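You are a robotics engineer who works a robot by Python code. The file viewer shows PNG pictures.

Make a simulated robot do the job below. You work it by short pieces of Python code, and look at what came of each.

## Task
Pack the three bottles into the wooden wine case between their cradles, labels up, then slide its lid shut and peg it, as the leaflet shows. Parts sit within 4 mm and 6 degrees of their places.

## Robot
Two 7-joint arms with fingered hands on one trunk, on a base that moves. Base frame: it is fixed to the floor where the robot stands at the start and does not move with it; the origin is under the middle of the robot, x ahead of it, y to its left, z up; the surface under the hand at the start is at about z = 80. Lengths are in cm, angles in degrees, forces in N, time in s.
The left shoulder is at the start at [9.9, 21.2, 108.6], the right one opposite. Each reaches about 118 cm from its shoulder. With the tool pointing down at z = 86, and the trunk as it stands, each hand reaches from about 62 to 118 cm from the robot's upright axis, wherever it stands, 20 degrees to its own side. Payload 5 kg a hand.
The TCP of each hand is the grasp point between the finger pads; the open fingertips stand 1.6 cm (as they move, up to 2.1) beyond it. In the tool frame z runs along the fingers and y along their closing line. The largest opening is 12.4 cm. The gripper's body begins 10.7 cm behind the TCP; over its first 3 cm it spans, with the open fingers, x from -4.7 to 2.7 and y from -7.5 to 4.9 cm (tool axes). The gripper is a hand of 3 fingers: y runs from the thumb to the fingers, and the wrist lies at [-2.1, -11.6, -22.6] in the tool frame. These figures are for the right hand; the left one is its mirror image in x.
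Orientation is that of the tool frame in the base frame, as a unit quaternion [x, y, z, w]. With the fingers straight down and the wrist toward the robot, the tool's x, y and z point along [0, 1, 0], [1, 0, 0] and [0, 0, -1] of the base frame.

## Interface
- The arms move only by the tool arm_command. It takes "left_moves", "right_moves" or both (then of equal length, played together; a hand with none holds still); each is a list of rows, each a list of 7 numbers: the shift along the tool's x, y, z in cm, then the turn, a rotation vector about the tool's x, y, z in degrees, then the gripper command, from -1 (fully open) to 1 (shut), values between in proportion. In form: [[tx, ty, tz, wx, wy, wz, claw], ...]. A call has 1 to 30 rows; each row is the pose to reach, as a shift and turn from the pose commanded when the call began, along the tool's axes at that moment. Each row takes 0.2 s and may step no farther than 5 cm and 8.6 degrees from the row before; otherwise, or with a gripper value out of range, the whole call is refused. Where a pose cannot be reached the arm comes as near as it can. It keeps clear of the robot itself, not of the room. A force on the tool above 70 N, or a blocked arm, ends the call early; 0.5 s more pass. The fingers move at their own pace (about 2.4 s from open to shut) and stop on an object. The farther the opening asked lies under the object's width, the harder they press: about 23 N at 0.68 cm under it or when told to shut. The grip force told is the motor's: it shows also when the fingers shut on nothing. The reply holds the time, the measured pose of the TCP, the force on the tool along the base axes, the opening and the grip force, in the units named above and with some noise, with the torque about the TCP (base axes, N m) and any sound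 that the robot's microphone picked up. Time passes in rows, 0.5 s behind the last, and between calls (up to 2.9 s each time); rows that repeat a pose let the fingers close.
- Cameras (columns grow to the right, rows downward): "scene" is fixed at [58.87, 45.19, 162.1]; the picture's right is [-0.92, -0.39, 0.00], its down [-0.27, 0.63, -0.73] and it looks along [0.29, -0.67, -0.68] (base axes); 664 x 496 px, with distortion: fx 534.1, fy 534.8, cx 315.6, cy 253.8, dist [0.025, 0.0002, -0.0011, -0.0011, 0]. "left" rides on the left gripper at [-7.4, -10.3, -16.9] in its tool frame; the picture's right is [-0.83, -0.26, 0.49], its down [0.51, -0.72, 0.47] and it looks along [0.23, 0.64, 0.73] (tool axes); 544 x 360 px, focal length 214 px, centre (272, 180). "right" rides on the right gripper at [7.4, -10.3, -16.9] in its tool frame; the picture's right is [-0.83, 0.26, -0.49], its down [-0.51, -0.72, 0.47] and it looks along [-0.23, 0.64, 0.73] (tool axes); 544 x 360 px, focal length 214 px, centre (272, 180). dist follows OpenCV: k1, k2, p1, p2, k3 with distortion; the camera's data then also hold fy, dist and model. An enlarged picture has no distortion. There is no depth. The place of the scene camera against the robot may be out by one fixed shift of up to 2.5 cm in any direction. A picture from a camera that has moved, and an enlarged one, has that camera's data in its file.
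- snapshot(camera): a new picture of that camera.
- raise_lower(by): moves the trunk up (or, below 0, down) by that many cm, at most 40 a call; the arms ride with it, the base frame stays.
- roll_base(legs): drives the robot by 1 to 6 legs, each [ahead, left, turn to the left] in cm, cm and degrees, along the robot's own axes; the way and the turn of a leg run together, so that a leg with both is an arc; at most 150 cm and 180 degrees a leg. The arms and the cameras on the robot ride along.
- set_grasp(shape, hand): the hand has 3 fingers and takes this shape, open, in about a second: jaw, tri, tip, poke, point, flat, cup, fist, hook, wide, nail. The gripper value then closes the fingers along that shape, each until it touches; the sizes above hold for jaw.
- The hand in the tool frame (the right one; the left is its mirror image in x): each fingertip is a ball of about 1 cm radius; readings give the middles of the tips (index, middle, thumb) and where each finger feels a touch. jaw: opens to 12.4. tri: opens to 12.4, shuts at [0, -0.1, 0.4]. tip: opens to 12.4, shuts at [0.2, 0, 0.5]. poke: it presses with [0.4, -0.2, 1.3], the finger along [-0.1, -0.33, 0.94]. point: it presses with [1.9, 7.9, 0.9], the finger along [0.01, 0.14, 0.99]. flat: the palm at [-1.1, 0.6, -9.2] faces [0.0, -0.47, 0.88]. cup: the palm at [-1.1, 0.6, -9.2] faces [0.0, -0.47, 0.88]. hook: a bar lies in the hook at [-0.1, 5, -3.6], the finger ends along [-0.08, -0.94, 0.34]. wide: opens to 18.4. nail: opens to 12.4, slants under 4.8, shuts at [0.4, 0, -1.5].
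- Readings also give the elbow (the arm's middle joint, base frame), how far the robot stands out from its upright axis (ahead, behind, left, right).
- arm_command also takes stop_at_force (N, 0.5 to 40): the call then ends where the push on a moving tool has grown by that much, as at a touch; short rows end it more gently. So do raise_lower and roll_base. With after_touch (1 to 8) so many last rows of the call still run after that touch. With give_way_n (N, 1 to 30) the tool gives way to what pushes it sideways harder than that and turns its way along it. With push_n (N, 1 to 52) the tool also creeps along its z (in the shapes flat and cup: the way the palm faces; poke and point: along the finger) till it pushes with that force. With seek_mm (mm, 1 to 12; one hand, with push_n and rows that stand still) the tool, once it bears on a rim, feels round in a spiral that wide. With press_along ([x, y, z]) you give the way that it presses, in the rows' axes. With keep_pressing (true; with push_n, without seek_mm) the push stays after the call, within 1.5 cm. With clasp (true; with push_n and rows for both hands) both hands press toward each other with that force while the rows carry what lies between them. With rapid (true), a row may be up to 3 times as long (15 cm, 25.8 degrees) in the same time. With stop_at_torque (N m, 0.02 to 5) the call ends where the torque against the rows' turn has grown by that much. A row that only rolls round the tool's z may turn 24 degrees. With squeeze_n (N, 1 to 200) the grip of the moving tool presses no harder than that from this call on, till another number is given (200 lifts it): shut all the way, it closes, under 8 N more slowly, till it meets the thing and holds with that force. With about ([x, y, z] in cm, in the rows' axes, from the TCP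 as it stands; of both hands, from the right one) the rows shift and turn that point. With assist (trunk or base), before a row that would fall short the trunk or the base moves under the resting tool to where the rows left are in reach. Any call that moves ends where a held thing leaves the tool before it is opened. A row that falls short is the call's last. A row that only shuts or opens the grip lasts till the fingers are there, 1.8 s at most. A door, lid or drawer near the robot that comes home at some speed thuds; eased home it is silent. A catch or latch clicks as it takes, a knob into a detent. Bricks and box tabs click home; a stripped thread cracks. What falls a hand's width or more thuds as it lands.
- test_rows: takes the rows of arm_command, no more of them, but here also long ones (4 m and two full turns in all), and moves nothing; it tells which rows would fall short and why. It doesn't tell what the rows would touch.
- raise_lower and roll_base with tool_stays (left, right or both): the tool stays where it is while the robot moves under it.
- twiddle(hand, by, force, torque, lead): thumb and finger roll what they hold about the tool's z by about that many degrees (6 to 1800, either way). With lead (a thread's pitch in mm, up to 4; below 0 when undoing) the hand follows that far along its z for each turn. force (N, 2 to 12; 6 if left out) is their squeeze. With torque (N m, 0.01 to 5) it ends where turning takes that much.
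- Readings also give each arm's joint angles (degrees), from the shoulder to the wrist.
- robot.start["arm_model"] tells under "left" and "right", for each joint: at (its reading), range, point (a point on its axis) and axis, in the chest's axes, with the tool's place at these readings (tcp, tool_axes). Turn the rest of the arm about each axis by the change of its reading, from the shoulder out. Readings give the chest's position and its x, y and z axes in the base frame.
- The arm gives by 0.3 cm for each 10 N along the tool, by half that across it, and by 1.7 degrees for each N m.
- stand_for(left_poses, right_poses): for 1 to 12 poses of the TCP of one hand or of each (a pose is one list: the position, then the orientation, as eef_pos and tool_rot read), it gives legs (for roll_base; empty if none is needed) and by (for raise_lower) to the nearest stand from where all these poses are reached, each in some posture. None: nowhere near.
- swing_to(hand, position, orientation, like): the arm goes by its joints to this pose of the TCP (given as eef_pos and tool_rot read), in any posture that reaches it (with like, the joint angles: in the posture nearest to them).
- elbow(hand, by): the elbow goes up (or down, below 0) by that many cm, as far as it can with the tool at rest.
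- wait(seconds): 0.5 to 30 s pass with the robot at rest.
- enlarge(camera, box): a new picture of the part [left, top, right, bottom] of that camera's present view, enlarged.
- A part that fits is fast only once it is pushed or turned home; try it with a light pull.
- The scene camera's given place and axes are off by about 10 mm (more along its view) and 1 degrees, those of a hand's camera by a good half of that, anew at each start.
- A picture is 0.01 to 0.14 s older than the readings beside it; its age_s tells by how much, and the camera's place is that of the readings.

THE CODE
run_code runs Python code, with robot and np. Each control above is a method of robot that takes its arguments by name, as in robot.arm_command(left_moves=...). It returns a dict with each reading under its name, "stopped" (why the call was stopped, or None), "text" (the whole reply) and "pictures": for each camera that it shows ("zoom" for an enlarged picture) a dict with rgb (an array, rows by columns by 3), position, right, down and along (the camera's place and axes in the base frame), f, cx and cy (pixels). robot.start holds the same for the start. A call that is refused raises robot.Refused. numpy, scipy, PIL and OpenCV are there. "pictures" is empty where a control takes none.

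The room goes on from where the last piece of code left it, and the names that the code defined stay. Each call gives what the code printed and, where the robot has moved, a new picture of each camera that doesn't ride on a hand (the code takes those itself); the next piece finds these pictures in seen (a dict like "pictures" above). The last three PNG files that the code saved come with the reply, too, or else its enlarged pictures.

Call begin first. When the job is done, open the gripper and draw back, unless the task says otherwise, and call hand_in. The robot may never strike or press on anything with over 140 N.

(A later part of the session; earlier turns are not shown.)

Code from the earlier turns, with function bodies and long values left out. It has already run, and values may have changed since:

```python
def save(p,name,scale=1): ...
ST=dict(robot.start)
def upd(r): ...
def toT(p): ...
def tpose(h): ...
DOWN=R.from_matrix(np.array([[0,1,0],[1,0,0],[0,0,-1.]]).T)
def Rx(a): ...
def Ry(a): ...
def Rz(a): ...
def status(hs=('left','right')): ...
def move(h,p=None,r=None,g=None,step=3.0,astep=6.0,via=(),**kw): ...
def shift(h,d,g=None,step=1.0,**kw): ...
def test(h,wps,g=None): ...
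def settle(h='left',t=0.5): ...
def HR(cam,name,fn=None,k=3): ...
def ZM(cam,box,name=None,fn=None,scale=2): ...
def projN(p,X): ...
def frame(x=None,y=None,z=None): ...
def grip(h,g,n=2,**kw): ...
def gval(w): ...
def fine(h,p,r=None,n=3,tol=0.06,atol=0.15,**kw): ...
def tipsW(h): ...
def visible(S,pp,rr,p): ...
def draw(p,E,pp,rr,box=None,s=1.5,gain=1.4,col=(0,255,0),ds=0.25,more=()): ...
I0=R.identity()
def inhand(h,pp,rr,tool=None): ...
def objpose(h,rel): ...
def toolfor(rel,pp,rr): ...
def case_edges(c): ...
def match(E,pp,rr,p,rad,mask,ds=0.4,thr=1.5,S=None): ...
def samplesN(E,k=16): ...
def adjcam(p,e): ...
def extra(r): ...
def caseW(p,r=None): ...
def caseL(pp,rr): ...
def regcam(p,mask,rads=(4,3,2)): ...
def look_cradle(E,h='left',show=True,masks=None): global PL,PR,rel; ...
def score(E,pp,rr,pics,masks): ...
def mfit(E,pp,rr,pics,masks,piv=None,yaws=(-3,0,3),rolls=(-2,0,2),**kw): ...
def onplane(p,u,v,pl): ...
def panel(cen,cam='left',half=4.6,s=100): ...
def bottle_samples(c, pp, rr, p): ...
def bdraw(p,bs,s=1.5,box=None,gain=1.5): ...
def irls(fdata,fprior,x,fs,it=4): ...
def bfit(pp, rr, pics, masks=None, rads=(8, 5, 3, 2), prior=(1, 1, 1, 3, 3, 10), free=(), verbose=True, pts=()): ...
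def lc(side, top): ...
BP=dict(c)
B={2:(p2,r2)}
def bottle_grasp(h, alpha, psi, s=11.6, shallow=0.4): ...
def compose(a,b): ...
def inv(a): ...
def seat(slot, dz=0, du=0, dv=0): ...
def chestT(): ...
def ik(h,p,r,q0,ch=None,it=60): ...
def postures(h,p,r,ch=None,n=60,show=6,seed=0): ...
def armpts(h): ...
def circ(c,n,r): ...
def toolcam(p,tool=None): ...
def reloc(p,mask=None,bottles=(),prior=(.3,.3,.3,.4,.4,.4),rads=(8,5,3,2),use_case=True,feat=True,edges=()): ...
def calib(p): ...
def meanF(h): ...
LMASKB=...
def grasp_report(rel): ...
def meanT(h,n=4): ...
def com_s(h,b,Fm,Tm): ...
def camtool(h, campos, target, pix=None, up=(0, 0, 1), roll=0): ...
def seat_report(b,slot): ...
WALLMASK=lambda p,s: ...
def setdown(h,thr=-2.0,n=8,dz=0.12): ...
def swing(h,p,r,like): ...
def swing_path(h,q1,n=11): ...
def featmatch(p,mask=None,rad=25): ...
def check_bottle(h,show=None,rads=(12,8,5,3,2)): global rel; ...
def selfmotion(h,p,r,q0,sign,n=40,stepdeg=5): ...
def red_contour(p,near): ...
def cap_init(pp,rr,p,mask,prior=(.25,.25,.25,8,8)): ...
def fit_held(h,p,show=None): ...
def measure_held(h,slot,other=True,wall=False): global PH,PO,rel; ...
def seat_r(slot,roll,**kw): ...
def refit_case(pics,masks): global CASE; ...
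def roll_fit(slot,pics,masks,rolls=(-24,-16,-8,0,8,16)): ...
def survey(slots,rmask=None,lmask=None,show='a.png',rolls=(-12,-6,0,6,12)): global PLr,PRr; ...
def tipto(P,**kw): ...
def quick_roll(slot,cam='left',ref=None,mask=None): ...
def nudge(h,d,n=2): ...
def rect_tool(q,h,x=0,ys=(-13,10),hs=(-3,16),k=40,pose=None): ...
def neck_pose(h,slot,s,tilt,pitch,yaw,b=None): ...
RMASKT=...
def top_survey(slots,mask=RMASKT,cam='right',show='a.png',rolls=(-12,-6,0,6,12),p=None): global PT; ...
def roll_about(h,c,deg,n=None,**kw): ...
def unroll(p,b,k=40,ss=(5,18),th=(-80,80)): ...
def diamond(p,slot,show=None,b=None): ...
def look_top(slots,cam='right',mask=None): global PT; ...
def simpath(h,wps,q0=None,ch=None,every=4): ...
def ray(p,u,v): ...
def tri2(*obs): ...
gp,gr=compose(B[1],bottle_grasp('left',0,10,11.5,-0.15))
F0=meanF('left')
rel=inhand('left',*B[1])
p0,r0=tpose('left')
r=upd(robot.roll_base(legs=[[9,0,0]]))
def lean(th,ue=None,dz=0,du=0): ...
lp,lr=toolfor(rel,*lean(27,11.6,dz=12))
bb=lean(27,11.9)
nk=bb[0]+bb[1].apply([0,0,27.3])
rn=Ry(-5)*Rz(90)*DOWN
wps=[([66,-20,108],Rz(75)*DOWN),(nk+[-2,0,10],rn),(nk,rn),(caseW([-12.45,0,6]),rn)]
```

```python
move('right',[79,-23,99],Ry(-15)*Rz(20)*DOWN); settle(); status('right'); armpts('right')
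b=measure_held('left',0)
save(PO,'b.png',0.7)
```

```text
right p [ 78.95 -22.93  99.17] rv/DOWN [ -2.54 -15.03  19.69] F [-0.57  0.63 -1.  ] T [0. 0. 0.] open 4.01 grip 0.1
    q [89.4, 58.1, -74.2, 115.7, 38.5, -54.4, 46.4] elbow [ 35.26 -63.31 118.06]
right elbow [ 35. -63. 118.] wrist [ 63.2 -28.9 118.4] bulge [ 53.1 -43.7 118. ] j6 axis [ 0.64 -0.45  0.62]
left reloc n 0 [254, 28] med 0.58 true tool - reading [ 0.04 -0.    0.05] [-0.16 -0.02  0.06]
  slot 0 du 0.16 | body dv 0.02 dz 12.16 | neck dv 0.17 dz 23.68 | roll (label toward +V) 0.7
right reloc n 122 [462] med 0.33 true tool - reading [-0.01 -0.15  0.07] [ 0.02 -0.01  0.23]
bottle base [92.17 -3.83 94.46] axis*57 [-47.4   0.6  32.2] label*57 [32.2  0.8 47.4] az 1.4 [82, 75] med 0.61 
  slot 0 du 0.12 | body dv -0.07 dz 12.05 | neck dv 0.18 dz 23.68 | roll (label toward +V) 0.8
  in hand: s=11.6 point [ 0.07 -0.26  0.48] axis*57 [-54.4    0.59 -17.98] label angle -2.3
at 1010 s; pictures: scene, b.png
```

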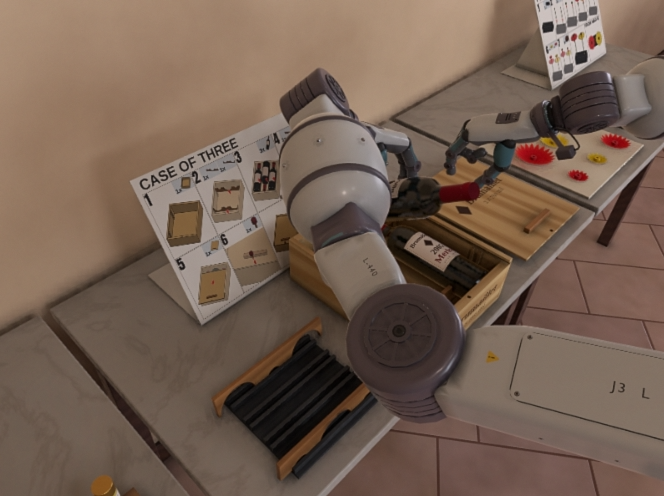

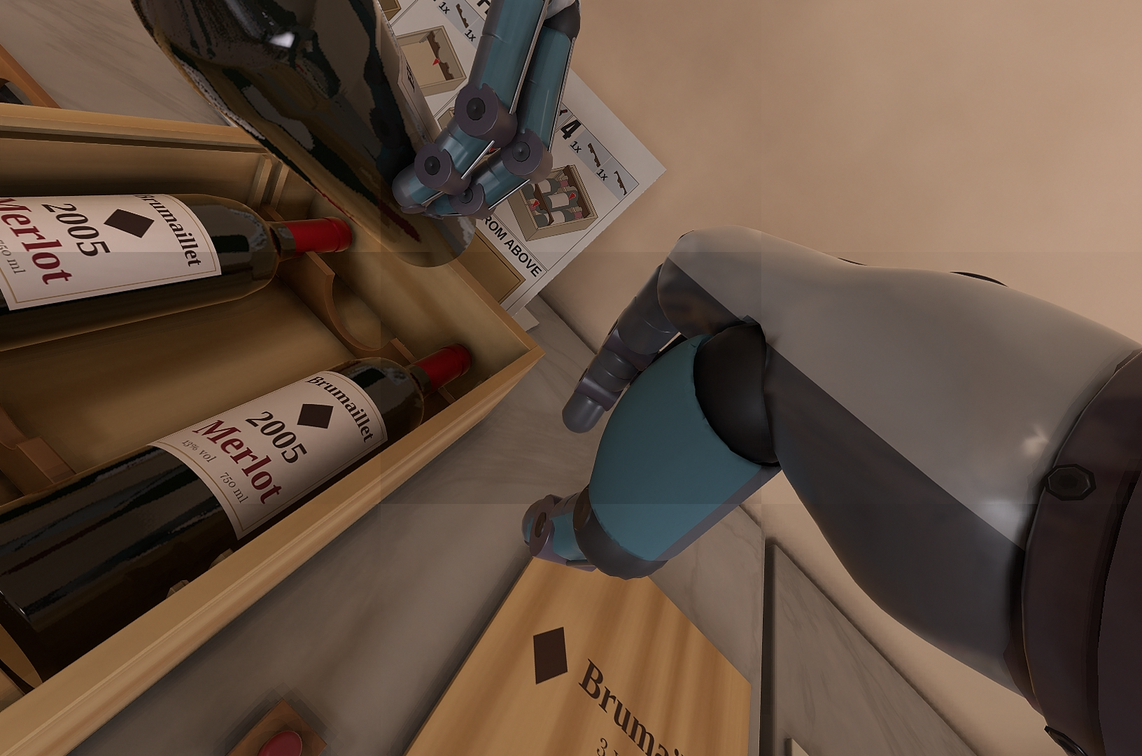

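```python
lp,lr=toolfor(rel,*lean(27,11.5,dz=6.5)); print(lp,lr.apply([0,0,1]))
lp1,lr1=toolfor(rel,*lean(27,11.5,dz=11))
move('left',lp,lr,via=[(lp1,lr1)],step=1.5,astep=3,stop_at_force=4); fine('left',lp,lr); settle()
b=measure_held('left',0); print(ST['left_touch'],ST['left_fingertips'])
bdraw(PH,[b],1.0).save('a.png'); bdraw(PO,[b],1.5).save('b.png')
```

```text
[82.6  -3.97 96.42] [-0.15 -0.04 -0.99]
left reloc n 0 [260, 27] med 0.38 true tool - reading [ 0.01 -0.    0.01] [ 0.05 -0.08 -0.11]
  slot 0 du 0.05 | body dv -0.10 dz 7.74 | neck dv 0.18 dz 17.30 | roll (label toward +V) 1.0
right reloc n 152 [371] med 0.28 true tool - reading [-0.03 -0.16  0.06] [ 0.02 -0.02  0.24]
bottle base [92.89 -4.1  90.46] axis*57 [-50.7   1.1  26.7] label*57 [26.7  2.2 50.6] az 4.7 [73, 103] med 0.57 
  slot 0 du -0.01 | body dv -0.30 dz 7.63 | neck dv 0.12 dz 17.27 | roll (label toward +V) 2.4
  in hand: s=11.6 point [ 0.05 -0.1   0.57] axis*57 [-54.23  -0.35 -18.49] label angle -0.2
[[-0.86, 3.56, 0.39], [1.45, 3.49, 0.57], [0.05, -3.64, 0.54]] [[-0.78, 4.1, 0.53], [1.6, 4.18, 0.45], [0.02, -4.4, 0.43]]
at 1016 s; pictures: scene, a.png, b.png
```

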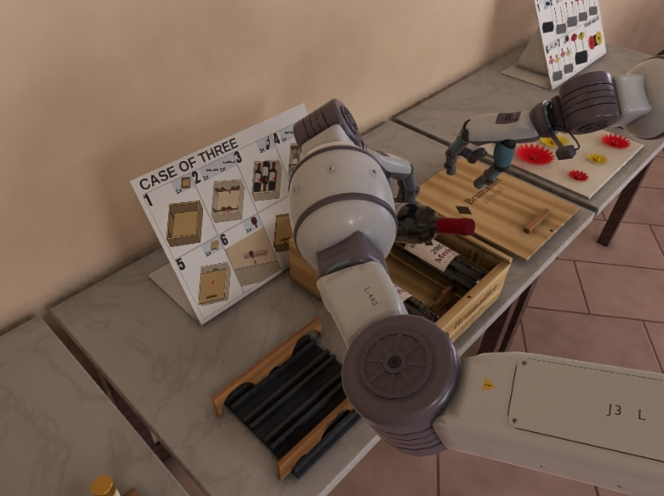

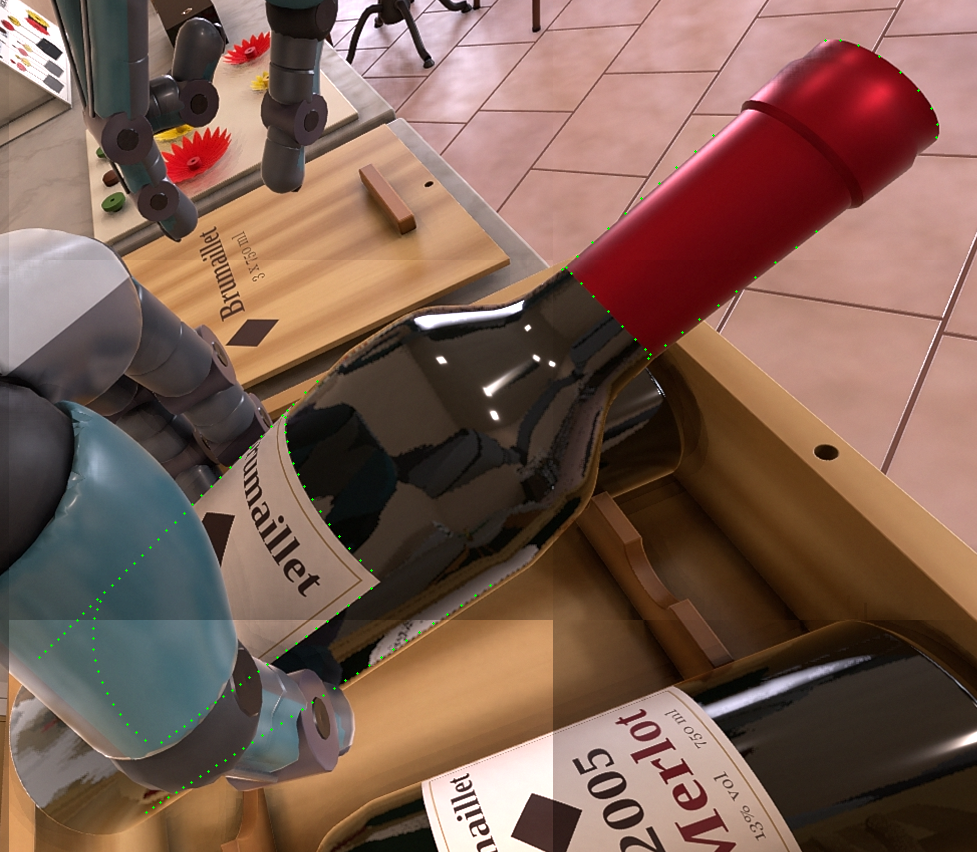

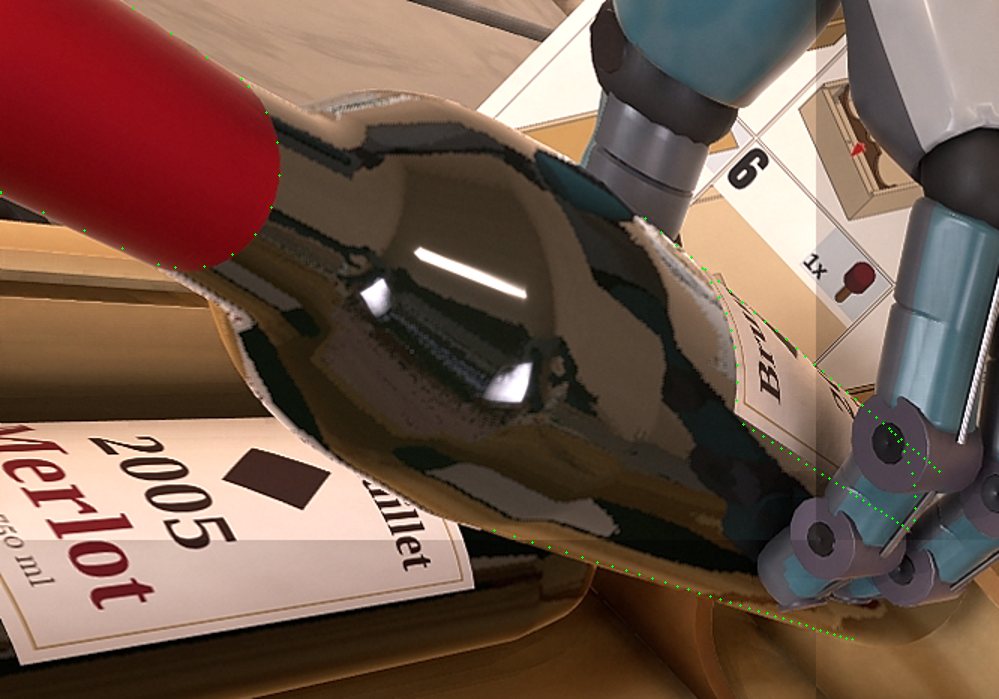

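```python
F0=meanF('left'); print(F0)
lp,lr=toolfor(rel,*lean(27,11.55,dz=1.5))
move('left',lp,lr,step=1.0,astep=2,stop_at_force=2.5)
print(meanF('left')-F0,ST['left_touch'])
if not ST['stopped']: fine('left',lp,lr)
settle(); b=measure_held('left',0)
l,lr_=caseL(*b); print('base centre',l,'edge low',l-lr_.apply([3.67,0,0]),'edge top',l+lr_.apply([3.67,0,0]))
save(PH,'a.png',0.7); save(PO,'b.png',0.7)
```

```text
[ -0.03  -0.06 -12.22]
[0.03 0.01 0.18] [[-0.87, 3.5, 0.45], [1.59, 3.52, 0.56], [0.02, -3.73, 0.49]]
left reloc n 0 [317, 12] med 0.26 true tool - reading [-0.05  0.01  0.07] [0.01 0.21 0.03]
  slot 0 du 0.01 | body dv 0.13 dz 2.91 | neck dv -0.13 dz 12.35 | roll (label toward +V) 0.2
right reloc n 222 [449] med 0.25 true tool - reading [-0.02 -0.16  0.05] [ 0.03 -0.03  0.23]
bottle base [92.91 -3.68 85.56] axis*57 [-50.7  -0.4  26.8] label*57 [26.8  0.9 50.7] az 2.0 [67, 110] med 0.61 
  slot 0 du 0.02 | body dv 0.01 dz 2.73 | neck dv -0.09 dz 12.39 | roll (label toward +V) 0.9
  in hand: s=11.6 point [-0.03 -0.08  0.52] axis*57 [-54.03  -0.35 -19.06] label angle 0.6
base centre [13.16  0.03  5.67] edge low [11.45 -0.02  2.43] edge top [14.87  0.09  8.92]
at 1022 s; pictures: scene, a.png, b.png
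```

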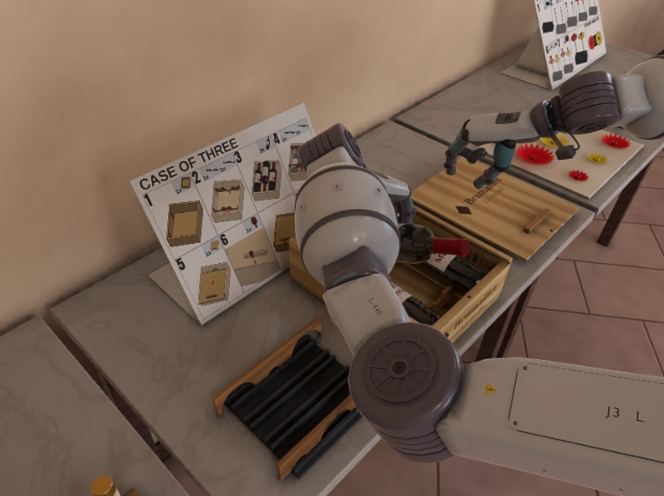

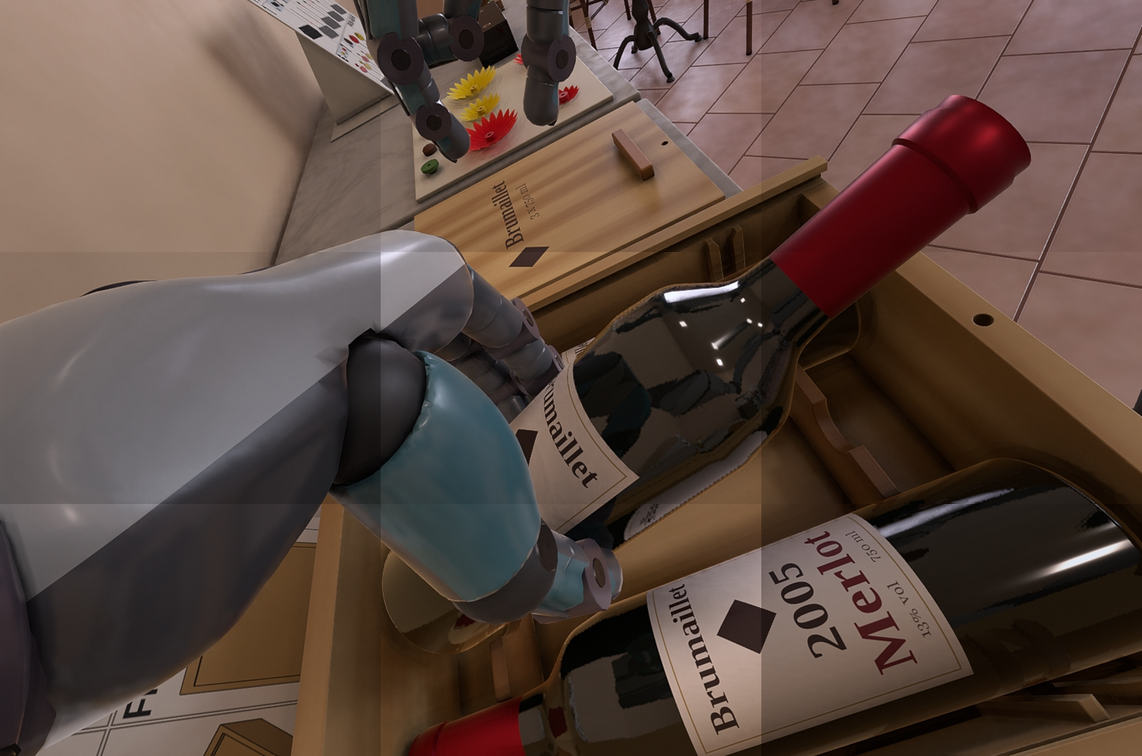

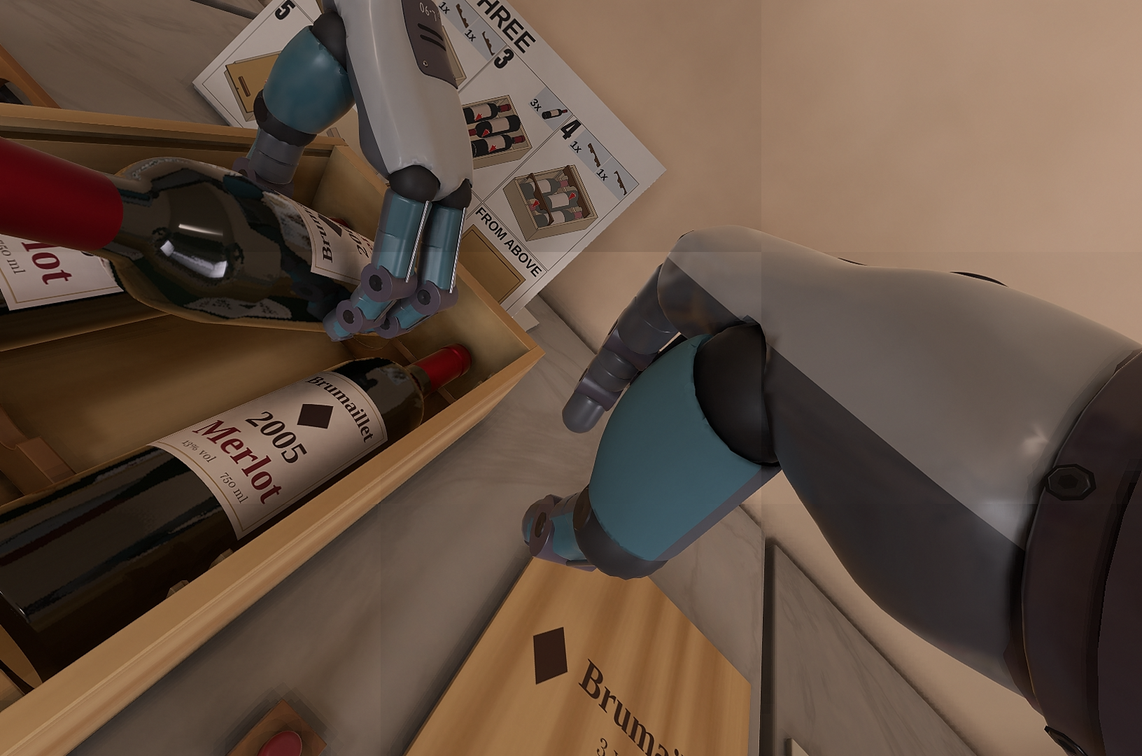

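```python
lp,lr=toolfor(rel,*lean(27.5,11.8,dz=0.45)); move('left',lp,lr,step=0.4,astep=1,stop_at_force=2); print(meanF('left')-F0,tpose('left')[0])
for i in range(7):
    F_=nudge('left',[0,0,-0.13])-F0; print(F_,tpose('left')[0],toT(ST['left_ft_torque']))
    if F_[2]>0.9: break
settle(); b=measure_held('left',0)
l,lr_=caseL(*b); print('base centre',l,'edge low',l-lr_.apply([3.67,0,0]),'edge top',l+lr_.apply([3.67,0,0]))
print(caseL(tipsW('left')[0],I0)[0],caseL(tipsW('left')[1],I0)[0],caseL(tipsW('left')[2],I0)[0])
nk=b[0]+b[1].apply([0,0,27.2]); print('neck',nk)
save(PH,'a.png',0.7)
```

```text
[-0.1   0.04 -0.1 ] [82.93 -3.82 90.41]
[-0.29 -0.17  0.25] [83.02 -3.85 90.32] [-0.05  0.04 -0.01]
[0.07 0.04 0.54] [82.95 -3.74 90.02] [-0.03  0.05  0.03]
[0.25 0.05 0.44] [82.9  -3.82 89.93] [-0.02  0.02 -0.02]
[0.45 0.27 0.81] [82.92 -3.79 89.86] [-0.03 -0.02  0.03]
[-0.11  0.41  0.41] [83.01 -3.77 89.66] [-0.04 -0.04 -0.04]
[ 0.54 -0.15  1.  ] [82.9  -3.96 89.7 ] [-0.01 -0.06 -0.01]
left reloc n 0 [301, 19] med 0.39 true tool - reading [ 0.02  0.02 -0.07] [ 0.07 -0.05 -0.01]
  slot 0 du -0.03 | body dv 0.66 dz 2.63 | neck dv -0.62 dz 9.58 | roll (label toward +V) 0.4
right reloc n 258 [407] med 0.26 true tool - reading [-0.02 -0.16  0.06] [ 0.03 -0.01  0.23]
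bottle base [93.7  -2.82 85.9 ] axis*57 [-53.7  -3.4  19.7] label*57 [19.7  0.3 53.8] az 1.0 [58, 72] med 0.70 
  slot 0 du 0.03 | body dv 0.63 dz 2.52 | neck dv -0.57 dz 9.64 | roll (label toward +V) 0.3
  in hand: s=11.6 point [-0.1  -0.45 -0.18] axis*57 [-55.98   3.04 -11.86] label angle 0.5
base centre [13.95  0.89  6.02] edge low [12.69  0.88  2.57] edge top [15.21  0.91  9.46]
[ 2.26 -4.43  9.44] [ 4.71 -4.43  9.03] [3.09 4.18 9.4 ]
neck [68.21 -4.45 95.27]
at 1030 s; pictures: scene, a.png
```

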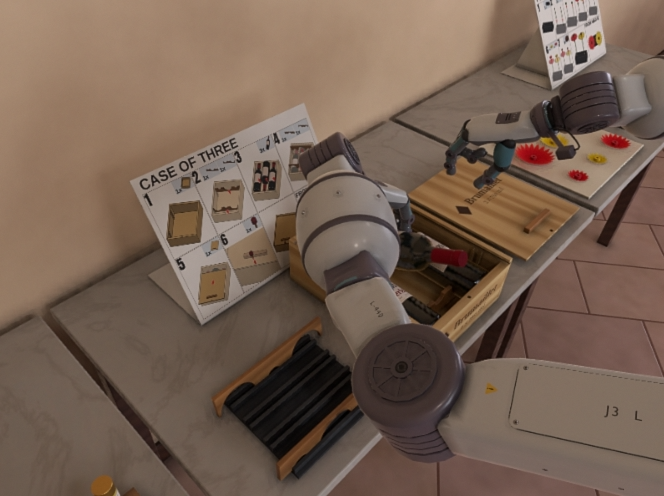

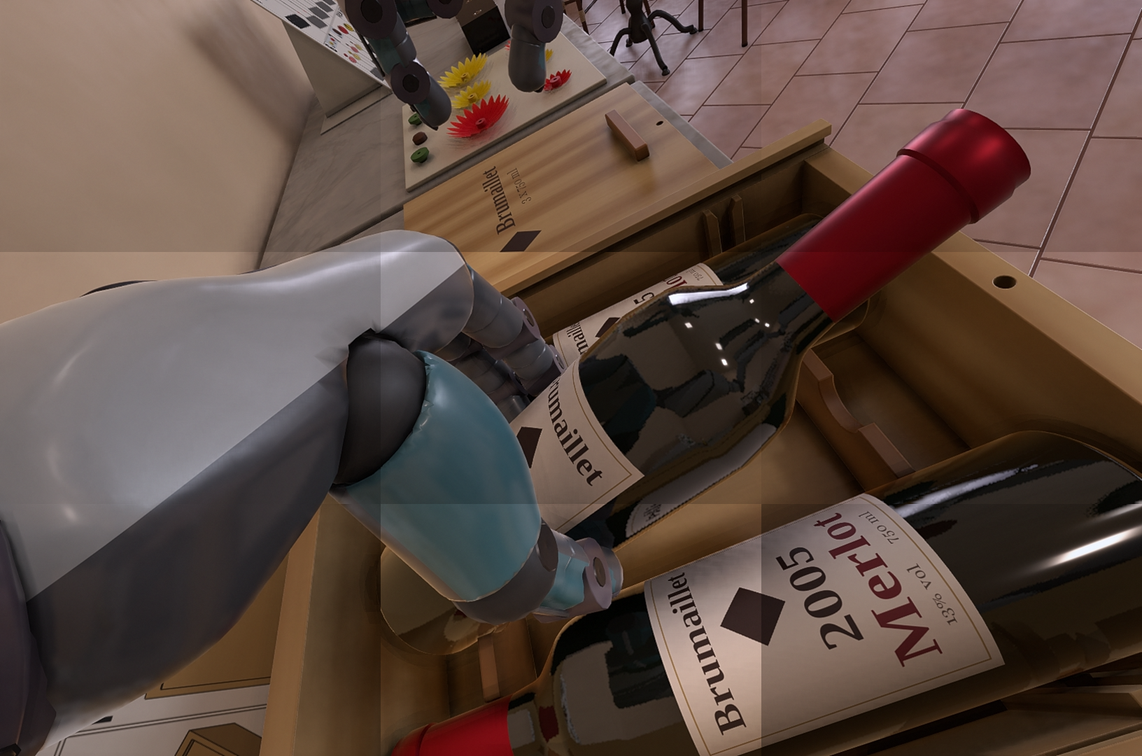

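```python
def rel_guess(psi,yaw=0,c=(0,-0.1,0.45),lab=0):
    ax=np.array([-np.cos(np.radians(psi)),np.sin(np.radians(yaw)),-np.sin(np.radians(psi))]); r=frame(z=ax,y=[0,-1,0])
    if r.apply([1,0,0])[2]>0: r=frame(z=ax,y=[0,1,0])
    return np.array(c)-r.apply([0,0,11.6]),r*Rz(lab)
def score(b,pics,masks):
    s=0
    for p,mk in zip(pics,masks):
        S=bottle_samples(BP,*b,p); idx,m,nn,w=match(None,*b,p,2,mk,S=S,thr=6)
        if len(idx): d=np.einsum('ij,ij->i',projN(p,b[0]+b[1].apply(S[idx,:3]))-m,nn); s+=np.sum(np.exp(-d*d))
    return s
best=None
for psi in (12,14,16,18,20):
    b=bfit(*compose(PH['tool_true'],rel_guess(psi)),[PH,PO],masks=[[LMASKB],[RMASKT]],prior=(.15,.15,.3,1,1,3),rads=(12,8,5,3,2),verbose=False); s=score(b,[PH,PO],[[LMASKB],[RMASKT]])
    print(psi,round(s,1),end=' '); grasp_report(inhand('left',*b))
    if best is None or s>best[0]: best=(s,b)
b=best[1]; rel=inhand('left',*b); seat_report(b,0)
l,lr_=caseL(*b); print('base centre',l,'edge low',l-lr_.apply([3.67,0,0]),'edge top',l+lr_.apply([3.67,0,0]))
bdraw(PH,[b],1.0).save('a.png'); bdraw(PO,[b],1.5).save('b.png')
```

```text
12 48.5   in hand: s=11.6 point [ 0.18 -0.07  0.41] axis*57 [-55.67   0.1  -13.56] label angle 0.9
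14 74.9   in hand: s=11.6 point [ 0.23 -0.    0.59] axis*57 [-55.17  -0.55 -15.48] label angle 1.8
16 92.3   in hand: s=11.6 point [ 0.08 -0.04  0.6 ] axis*57 [-54.78  -0.3  -16.8 ] label angle 0.8
18 91.7   in hand: s=11.6 point [ 0.08 -0.04  0.6 ] axis*57 [-54.78  -0.31 -16.81] label angle 0.8
20 79.9   in hand: s=11.6 point [ 0.07 -0.1   0.61] axis*57 [-54.44   0.14 -17.88] label angle 0.5
  slot 0 du 0.20 | body dv -0.18 dz 1.13 | neck dv -0.18 dz 9.96 | roll (label toward +V) 0.6
base centre [13.63 -0.18  4.26] edge low [12.07 -0.21  0.94] edge top [15.2  -0.14  7.58]
at 1030 s; pictures: a.png, b.png
```

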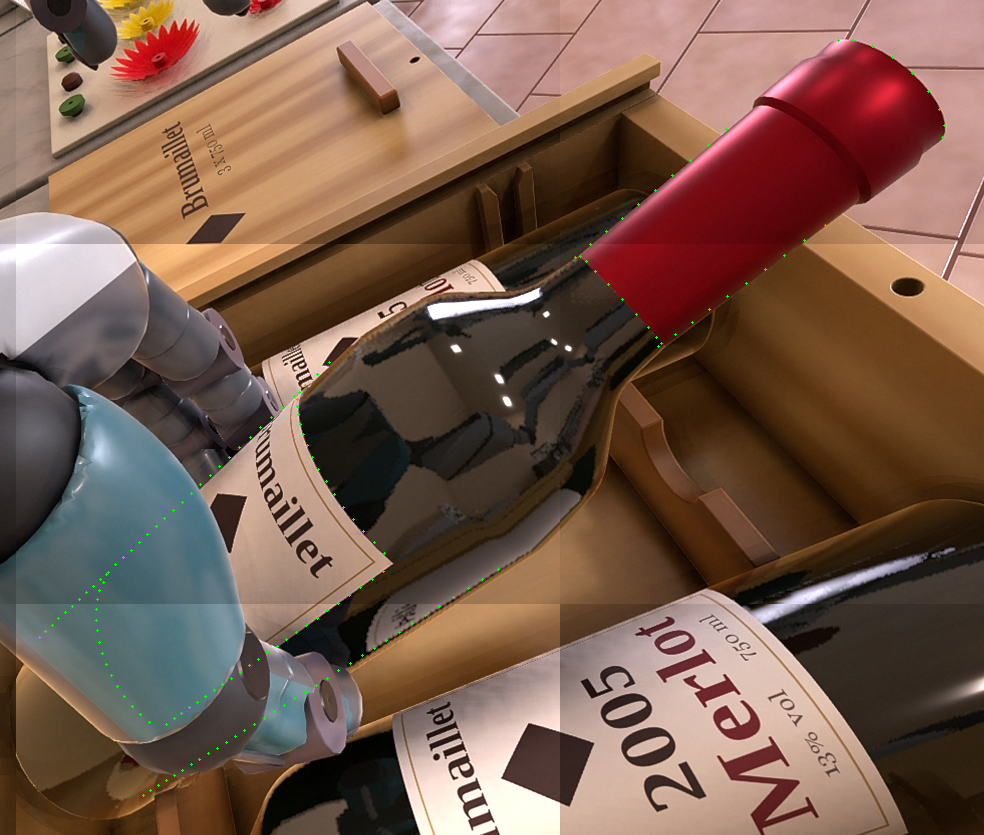

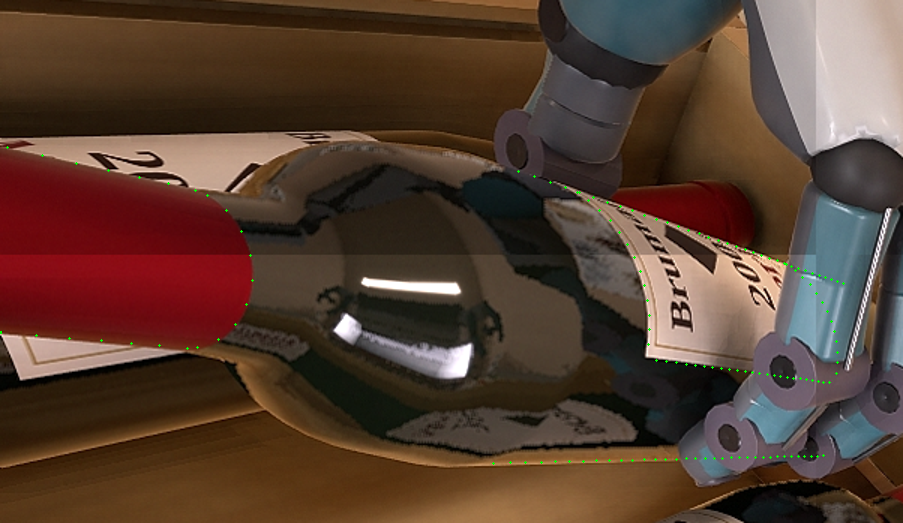

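```python
BM=b; nk=b[0]+b[1].apply([0,0,27.1]); print('neck',nk)
rn=Ry(-3)*Rx(-1.5)*Rz(90)*DOWN
grip('right',gval(5.0),3)
pn=nk-rn.apply([0.04,-0.1,0.48])
move('right',pn+[0,0,5],rn,via=[([67,-20,105],Rz(70)*DOWN),(pn+[0,0,8],rn)],step=2.5,stop_at_force=6)
fine('right',pn+[0,0,5],rn); settle(); status()
PR=reloc(HR('right','Rx'),[RMASKT],rads=(6,4,3,2),feat=False); PH=reloc(HR('left','Lx'),[LMASKB],rads=(6,4,3,2),feat=False,prior=(.1,.1,.1,.15,.15,.15))
b=bfit(*BM,[PH,PR],masks=[[LMASKB],[RMASKT]],prior=(.2,.2,.3,1,1,3),rads=(8,5,3,2)); print('neck',b[0]+b[1].apply([0,0,27.1]))
save(PH,'a.png',0.7); bdraw(PR,[b],1.0).save('b.png')
```

```text
neck [68.88 -3.94 95.71]
right opening 4.75 grip 0.0 tips [[0.02, 3.51, 0.48], [-1.17, -0.33, -5.68], [-0.08, -3.48, 0.46]] 
left p [82.9  -3.95 89.69] rv/DOWN [ -6.23   6.69 -89.5 ] F [  0.31  -0.52 -11.9 ] T [-0.02 -0.04  0.  ] open 6.2 grip 22.8
    q [89.5, 22.1, -68.1, 65.2, 99.0, -74.9, -52.5] elbow [ 51.38  32.53 111.97]
right p [ 68.79  -3.87 101.16] rv/DOWN [-3.01 -1.49 89.9 ] F [1.39 0.55 0.8 ] T [-0.01 -0.06 -0.01] open 4.78 grip 0.1
    q [99.5, 40.1, -78.5, 105.3, 95.6, -62.2, -30.3] elbow [ 46.95 -52.57 120.55]
right reloc n 0 [419] med 0.22 true tool - reading [ 0.11 -0.07  0.02] [-0.17 -0.02  0.06]
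left reloc n 0 [307] med 0.29 true tool - reading [ 0.03  0.02 -0.07] [ 0.09 -0.   -0.  ]
bottle base [93.49 -3.81 84.2 ] axis*57 [-51.9  -0.3  24.3] label*57 [24.3  0.2 51.9] az 0.6 [80, 110] med 0.59 
neck [68.94 -3.93 95.68]
at 1047 s; pictures: scene, a.png, b.png
```

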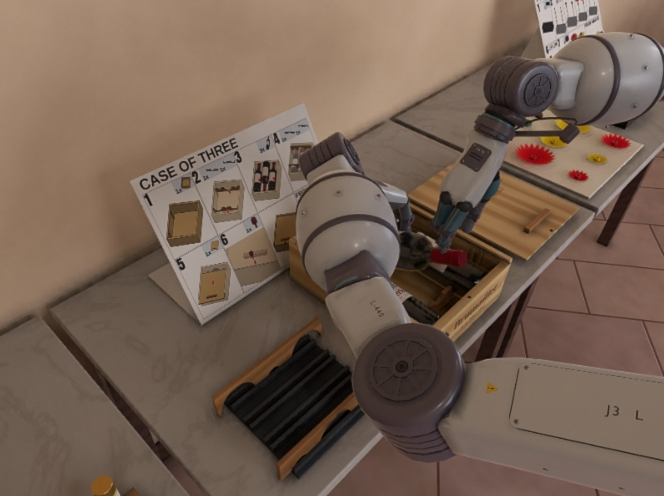

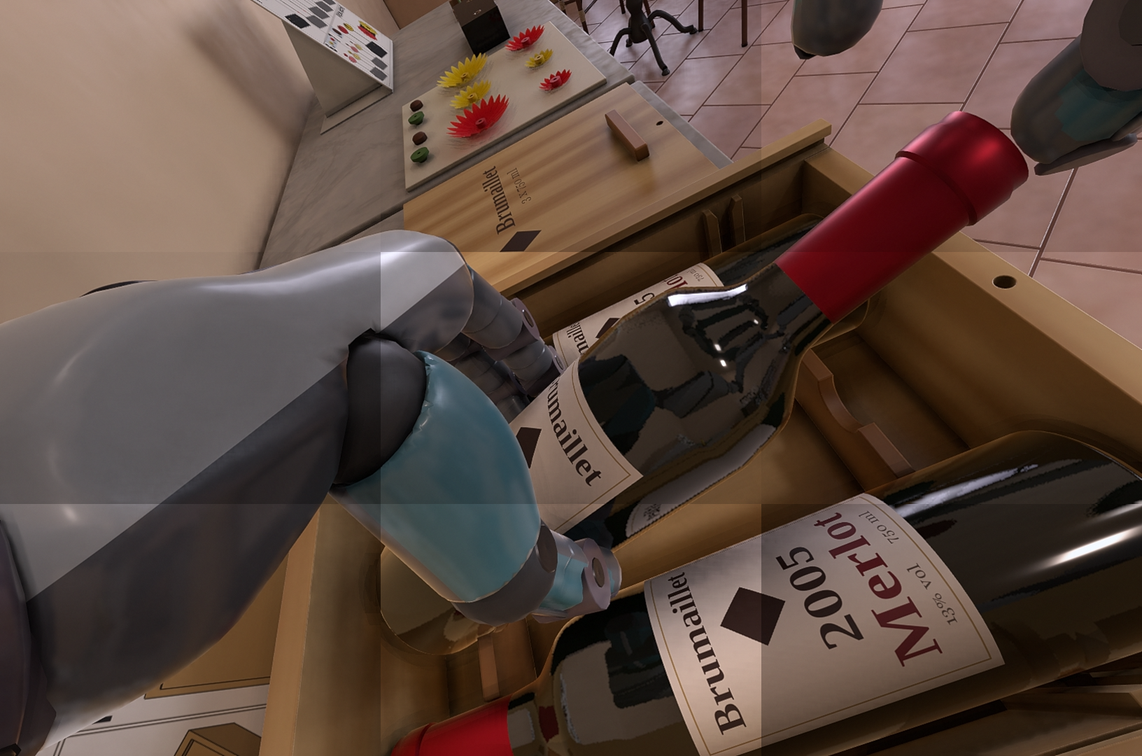

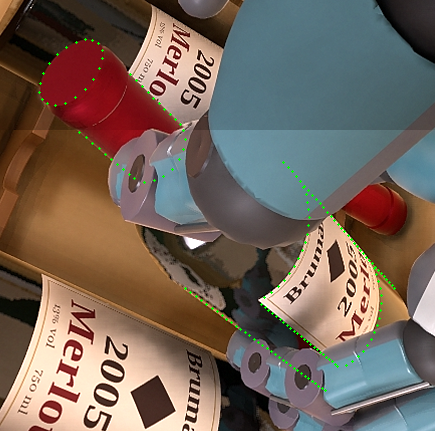

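```python
BM=b; nk=np.array([68.92,-3.93,95.66]); pn=nk-rn.apply([0.04,-0.1,0.48])
FR0=meanF('right'); FL0=toT(ST['left_mean force'])
move('right',pn,rn,step=1.0,stop_at_force=3)
if not ST['stopped']:
    fine('right',pn,rn); grip('right',gval(3.6),3)
    grip('right',1,7,squeeze_n=3); print(meanF('right')-FR0,toT(ST['left_mean force'])-FL0,ST['right_touch'],ST['right_fingertips'])
status('right'); ZM('left',[330,0,544,142],fn='a.png')
```

```text
right opening 3.63 grip 0.1 tips [[0.17, 2.81, 0.47], [-1.34, -0.4, -5.73], [-0.02, -2.96, 0.4]] 
right opening 2.38 grip 2.6 tips [[0.24, 2.24, 0.52], [-1.28, -0.37, -6.45], [0.03, -2.39, 0.47]] 
[ 0.61 -0.35  0.17] [-0.64  0.97 -0.01] [[0.19, 1.44, 0.36], None, [0.09, -1.5, 0.48]] [[0.24, 2.24, 0.52], [-1.28, -0.37, -6.45], [0.03, -2.39, 0.47]]
right p [69.08 -3.72 96.17] rv/DOWN [-3.29 -0.99 89.79] F [-0.04  0.09 -1.  ] T [-0.02 -0.01  0.02] open 2.38 grip 3.0
    q [96.6, 39.7, -80.5, 104.0, 93.1, -59.5, -31.9] elbow [ 46.86 -52.43 117.97]
at 1055 s; pictures: scene, a.png
```

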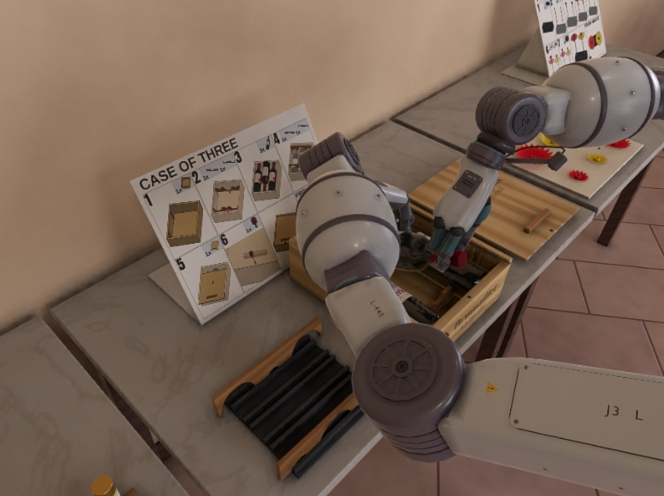

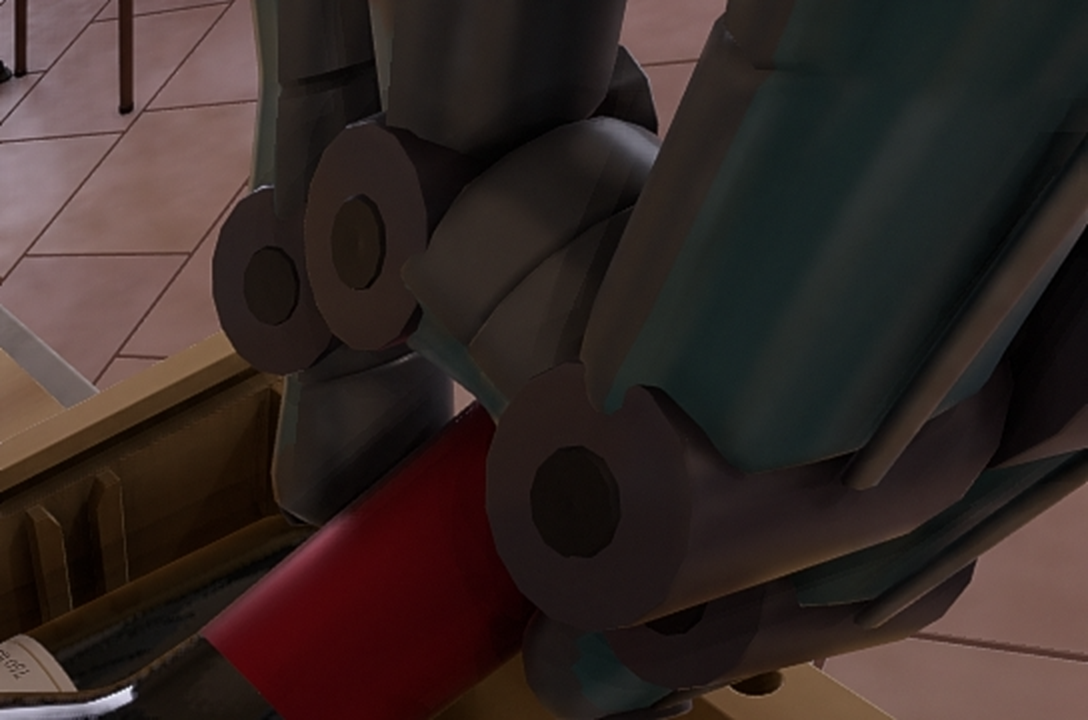

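```python
grip('right',1,7,squeeze_n=200); print(meanF('right')-FR0,toT(ST['left_mean force']),ST['right_touch'])
for sq in (10,4):
    grip('left',1,4,squeeze_n=sq); print(meanF('right')-FR0,toT(ST['left_mean force']),ST['right_touch'])
grip('left',gval(7.9),4); print(meanF('right')-FR0,toT(ST['left_mean force']),ST['right_touch'],ST['left_touch'])
p0,r0=tpose('left'); move('left',p0+[0.8,0,3],r0,step=0.8,stop_at_force=3); print(ST['left_touch'])
move('left',p0+[2,0,9],r0,step=1.5,stop_at_force=4)
print(meanF('right')-FR0,ST['right_touch']); status()
PH=reloc(HR('left','Lx'),[LMASKB],rads=(6,4,3,2),feat=False); PR=reloc(HR('right','Rx'),[RMASKT],rads=(6,4,3,2),feat=False)
save(PH,'a.png',0.7); save(PR,'b.png',0.7)
```

```text
right opening 2.08 grip 23.4 tips [[0.21, 1.91, 0.56], [-1.2, -0.26, -7.12], [-0.01, -2.22, 0.39]] 
[ 0.17 -0.19  0.05] [  0.22   0.61 -11.68] [[0.15, 1.44, 0.49], None, [-0.03, -1.45, 0.38]]
left opening 6.45 grip 10.3 tips [[-0.87, 4.23, 0.53], [1.64, 4.21, 0.52], [0.01, -4.52, 0.39]] 
[-0.16 -0.05  0.4 ] [ 0.45 -0.2  -9.95] [[0.09, 1.47, 0.52], None, [-0.01, -1.35, 0.39]]
left opening 6.58 grip 4.2 tips [[-0.86, 4.32, 0.5], [1.62, 4.33, 0.54], [0.03, -4.5, 0.26]] 
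[-0.15  0.39  0.26] [ 0.63 -0.45 -4.74] [[0.02, 1.4, 0.51], None, [0.03, -1.46, 0.44]]
left opening 7.9 grip 0.0 tips [[-0.91, 4.93, 0.57], [1.68, 4.89, 0.4], [0.02, -5.16, 0.36]] 
[ 1.94 -0.18  0.46] [ 0.24  0.29 -0.26] [[0.28, 1.43, 0.46], None, [0.26, -1.41, 0.41]] None
None
[ 2.38 -0.15  0.35] [[0.27, 1.38, 0.53], None, [0.18, -1.48, 0.39]]
left p [84.75 -4.06 98.78] rv/DOWN [ -6.3    6.59 -89.5 ] F [-0.19 -0.07 -0.2 ] T [-0.01  0.04  0.02] open 7.9 grip 0.1
    q [95.3, 21.1, -66.2, 64.0, 100.8, -80.3, -49.6] elbow [ 53.31  31.92 116.57]
right p [69.05 -3.91 96.02] rv/DOWN [-3.36 -1.1  89.9 ] F [2.47 0.01 0.2 ] T [ 0.03 -0.07  0.04] open 2.09 grip 23.2
    q [96.4, 39.7, -80.6, 103.9, 93.0, -59.3, -32.0] elbow [ 46.97 -52.49 118.18]
left reloc n 0 [411] med 0.19 true tool - reading [ 0.02 -0.01  0.09] [0.26 0.03 0.03]
right reloc n 0 [387] med 0.29 true tool - reading [ 0.03 -0.02  0.02] [-0.   -0.08  0.12]
at 1070 s; pictures: scene, a.png, b.png
```

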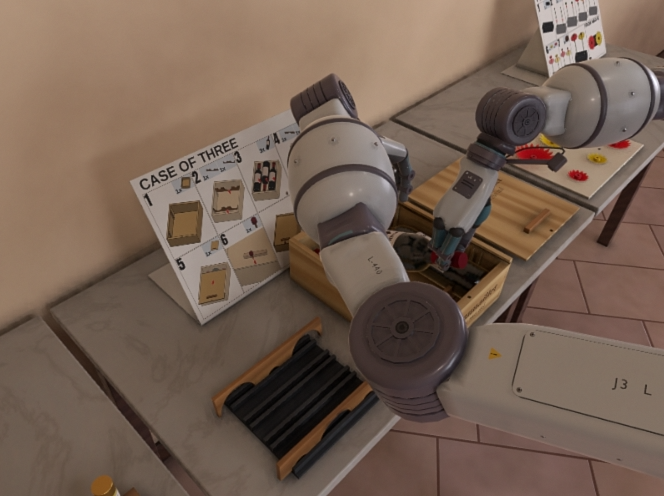

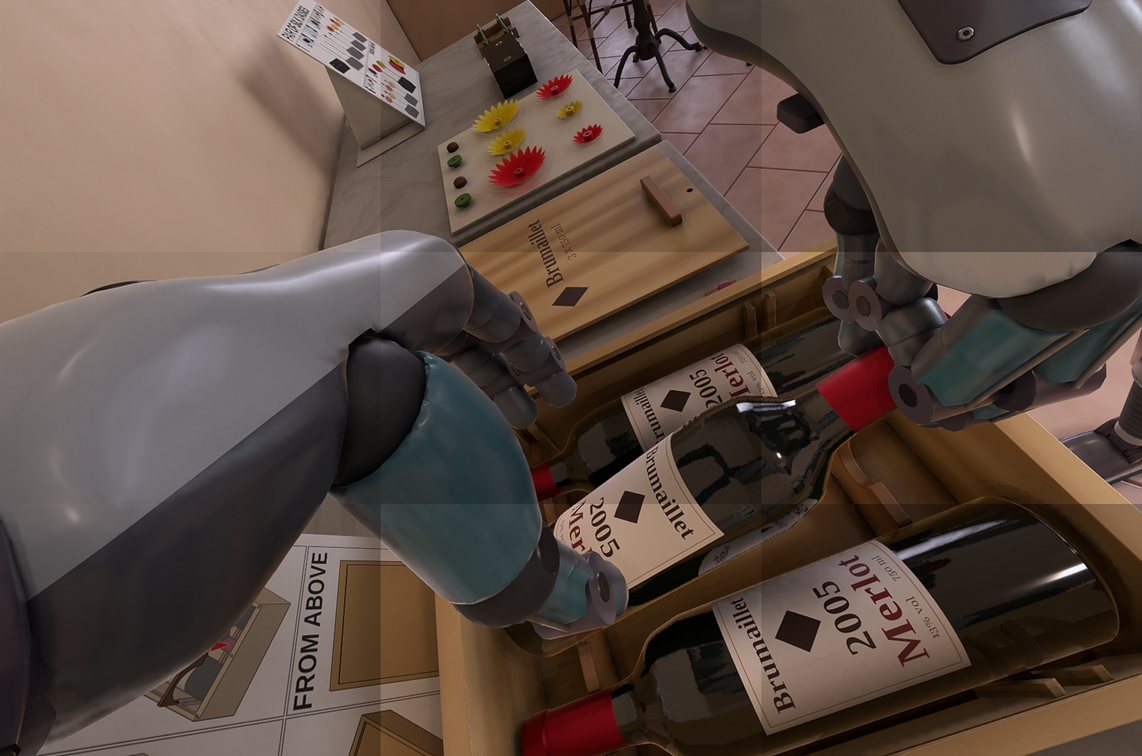

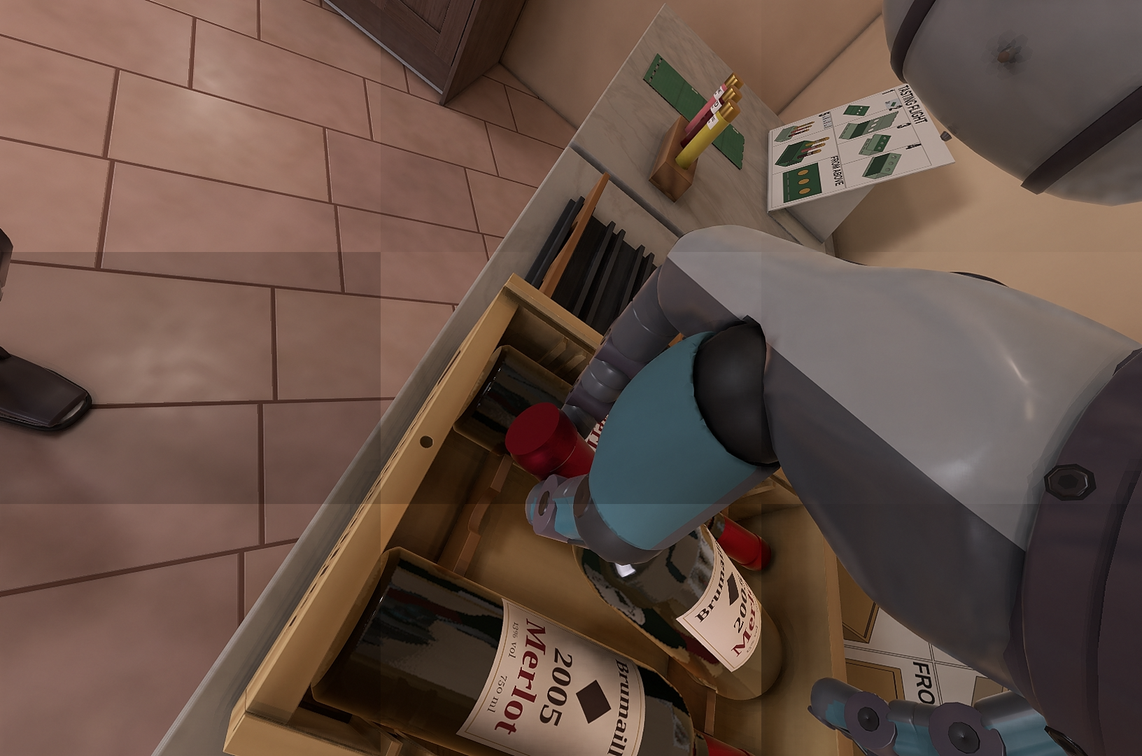

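```python
b=bfit(*BM,[PH,PR],masks=[[LMASKB],[RMASKT]],prior=(.3,.3,.3,1.5,1.5,3),rads=(12,8,5,3,2)); seat_report(b,0)
l,lr_=caseL(*b); print('base centre',l,'edge low',l-lr_.apply([3.67,0,0]),'edge top',l+lr_.apply([3.67,0,0]))
r=settle(t=1); print(r['text'])
bdraw(PH,[b],1.3).save('a.png'); bdraw(PR,[b],2.0).save('b.png')
```

```text
bottle base [93.41 -3.8  84.08] axis*57 [-52.   -0.2  24.1] label*57 [24.1  0.9 52. ] az 2.2 [103, 128] med 0.55 
  slot 0 du 0.19 | body dv -0.10 dz 1.04 | neck dv -0.14 dz 9.73 | roll (label toward +V) 0.9
base centre [13.67 -0.09  4.19] edge low [12.13 -0.14  0.86] edge top [15.21 -0.04  7.52]
time_s: 1070.9
left_eef_pos: [77.3, -34.97, 98.78]
left_tool_rot: [0.98, -0.184, -0.07, -0.015]
left_force: [-0.1, 0.1, -0.5]
left_mean force: [-0.06, 0.03, 0.07]
left_ft_torque: [-0.01, -0.01, 0.04]
left_opening: 7.9
left_grip_force: 0.1
left_shape: jaw
left_fingertips: [[-0.91, 4.93, 0.57], [1.68, 4.89, 0.4], [0.02, -5.16, 0.36]]
left_joint angles: [95.3, 21.1, -66.2, 64.0, 100.8, -80.3, -49.6]
left_elbow: [61.32, 10.05, 116.57]
right_eef_pos: [62.76, -29.05, 96.02]
right_tool_rot: [0.188, 0.982, -0.017, 0.022]
right_force: [1.3, -0.9, 0.0]
right_mean force: [2.19, -0.65, -0.13]
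right_ft_torque: [0.02, -0.06, 0.0]
right_opening: 2.09
right_grip_force: 23.0
right_shape: tip
right_fingertips: [[0.27, 1.99, 0.44], [-1.2, -0.26, -7.12], [0.16, -2.16, 0.36]]
right_touch: [[0.25, 1.37, 0.53], -, [0.17, -1.48, 0.4]]
right_joint angles: [96.4, 39.7, -80.6, 103.9, 93.0, -59.3, -32.0]
right_elbow: [24.35, -66.1, 118.18]
trunk travel left (down, up): [-47.7, 8.7]
robot x, y, heading: [1.56, -4.06, -21.7]
stands out: [93.0, 26.0, 44.9, 57.3]
chest position: [5.42, -5.92, 129.39]
chest axes: [[0.8574, -0.3398, -0.3866], [0.3684, 0.9297, 0.0], [0.3594, -0.1424, 0.9222]]
at 1071 s; pictures: scene, a.png, b.png
```

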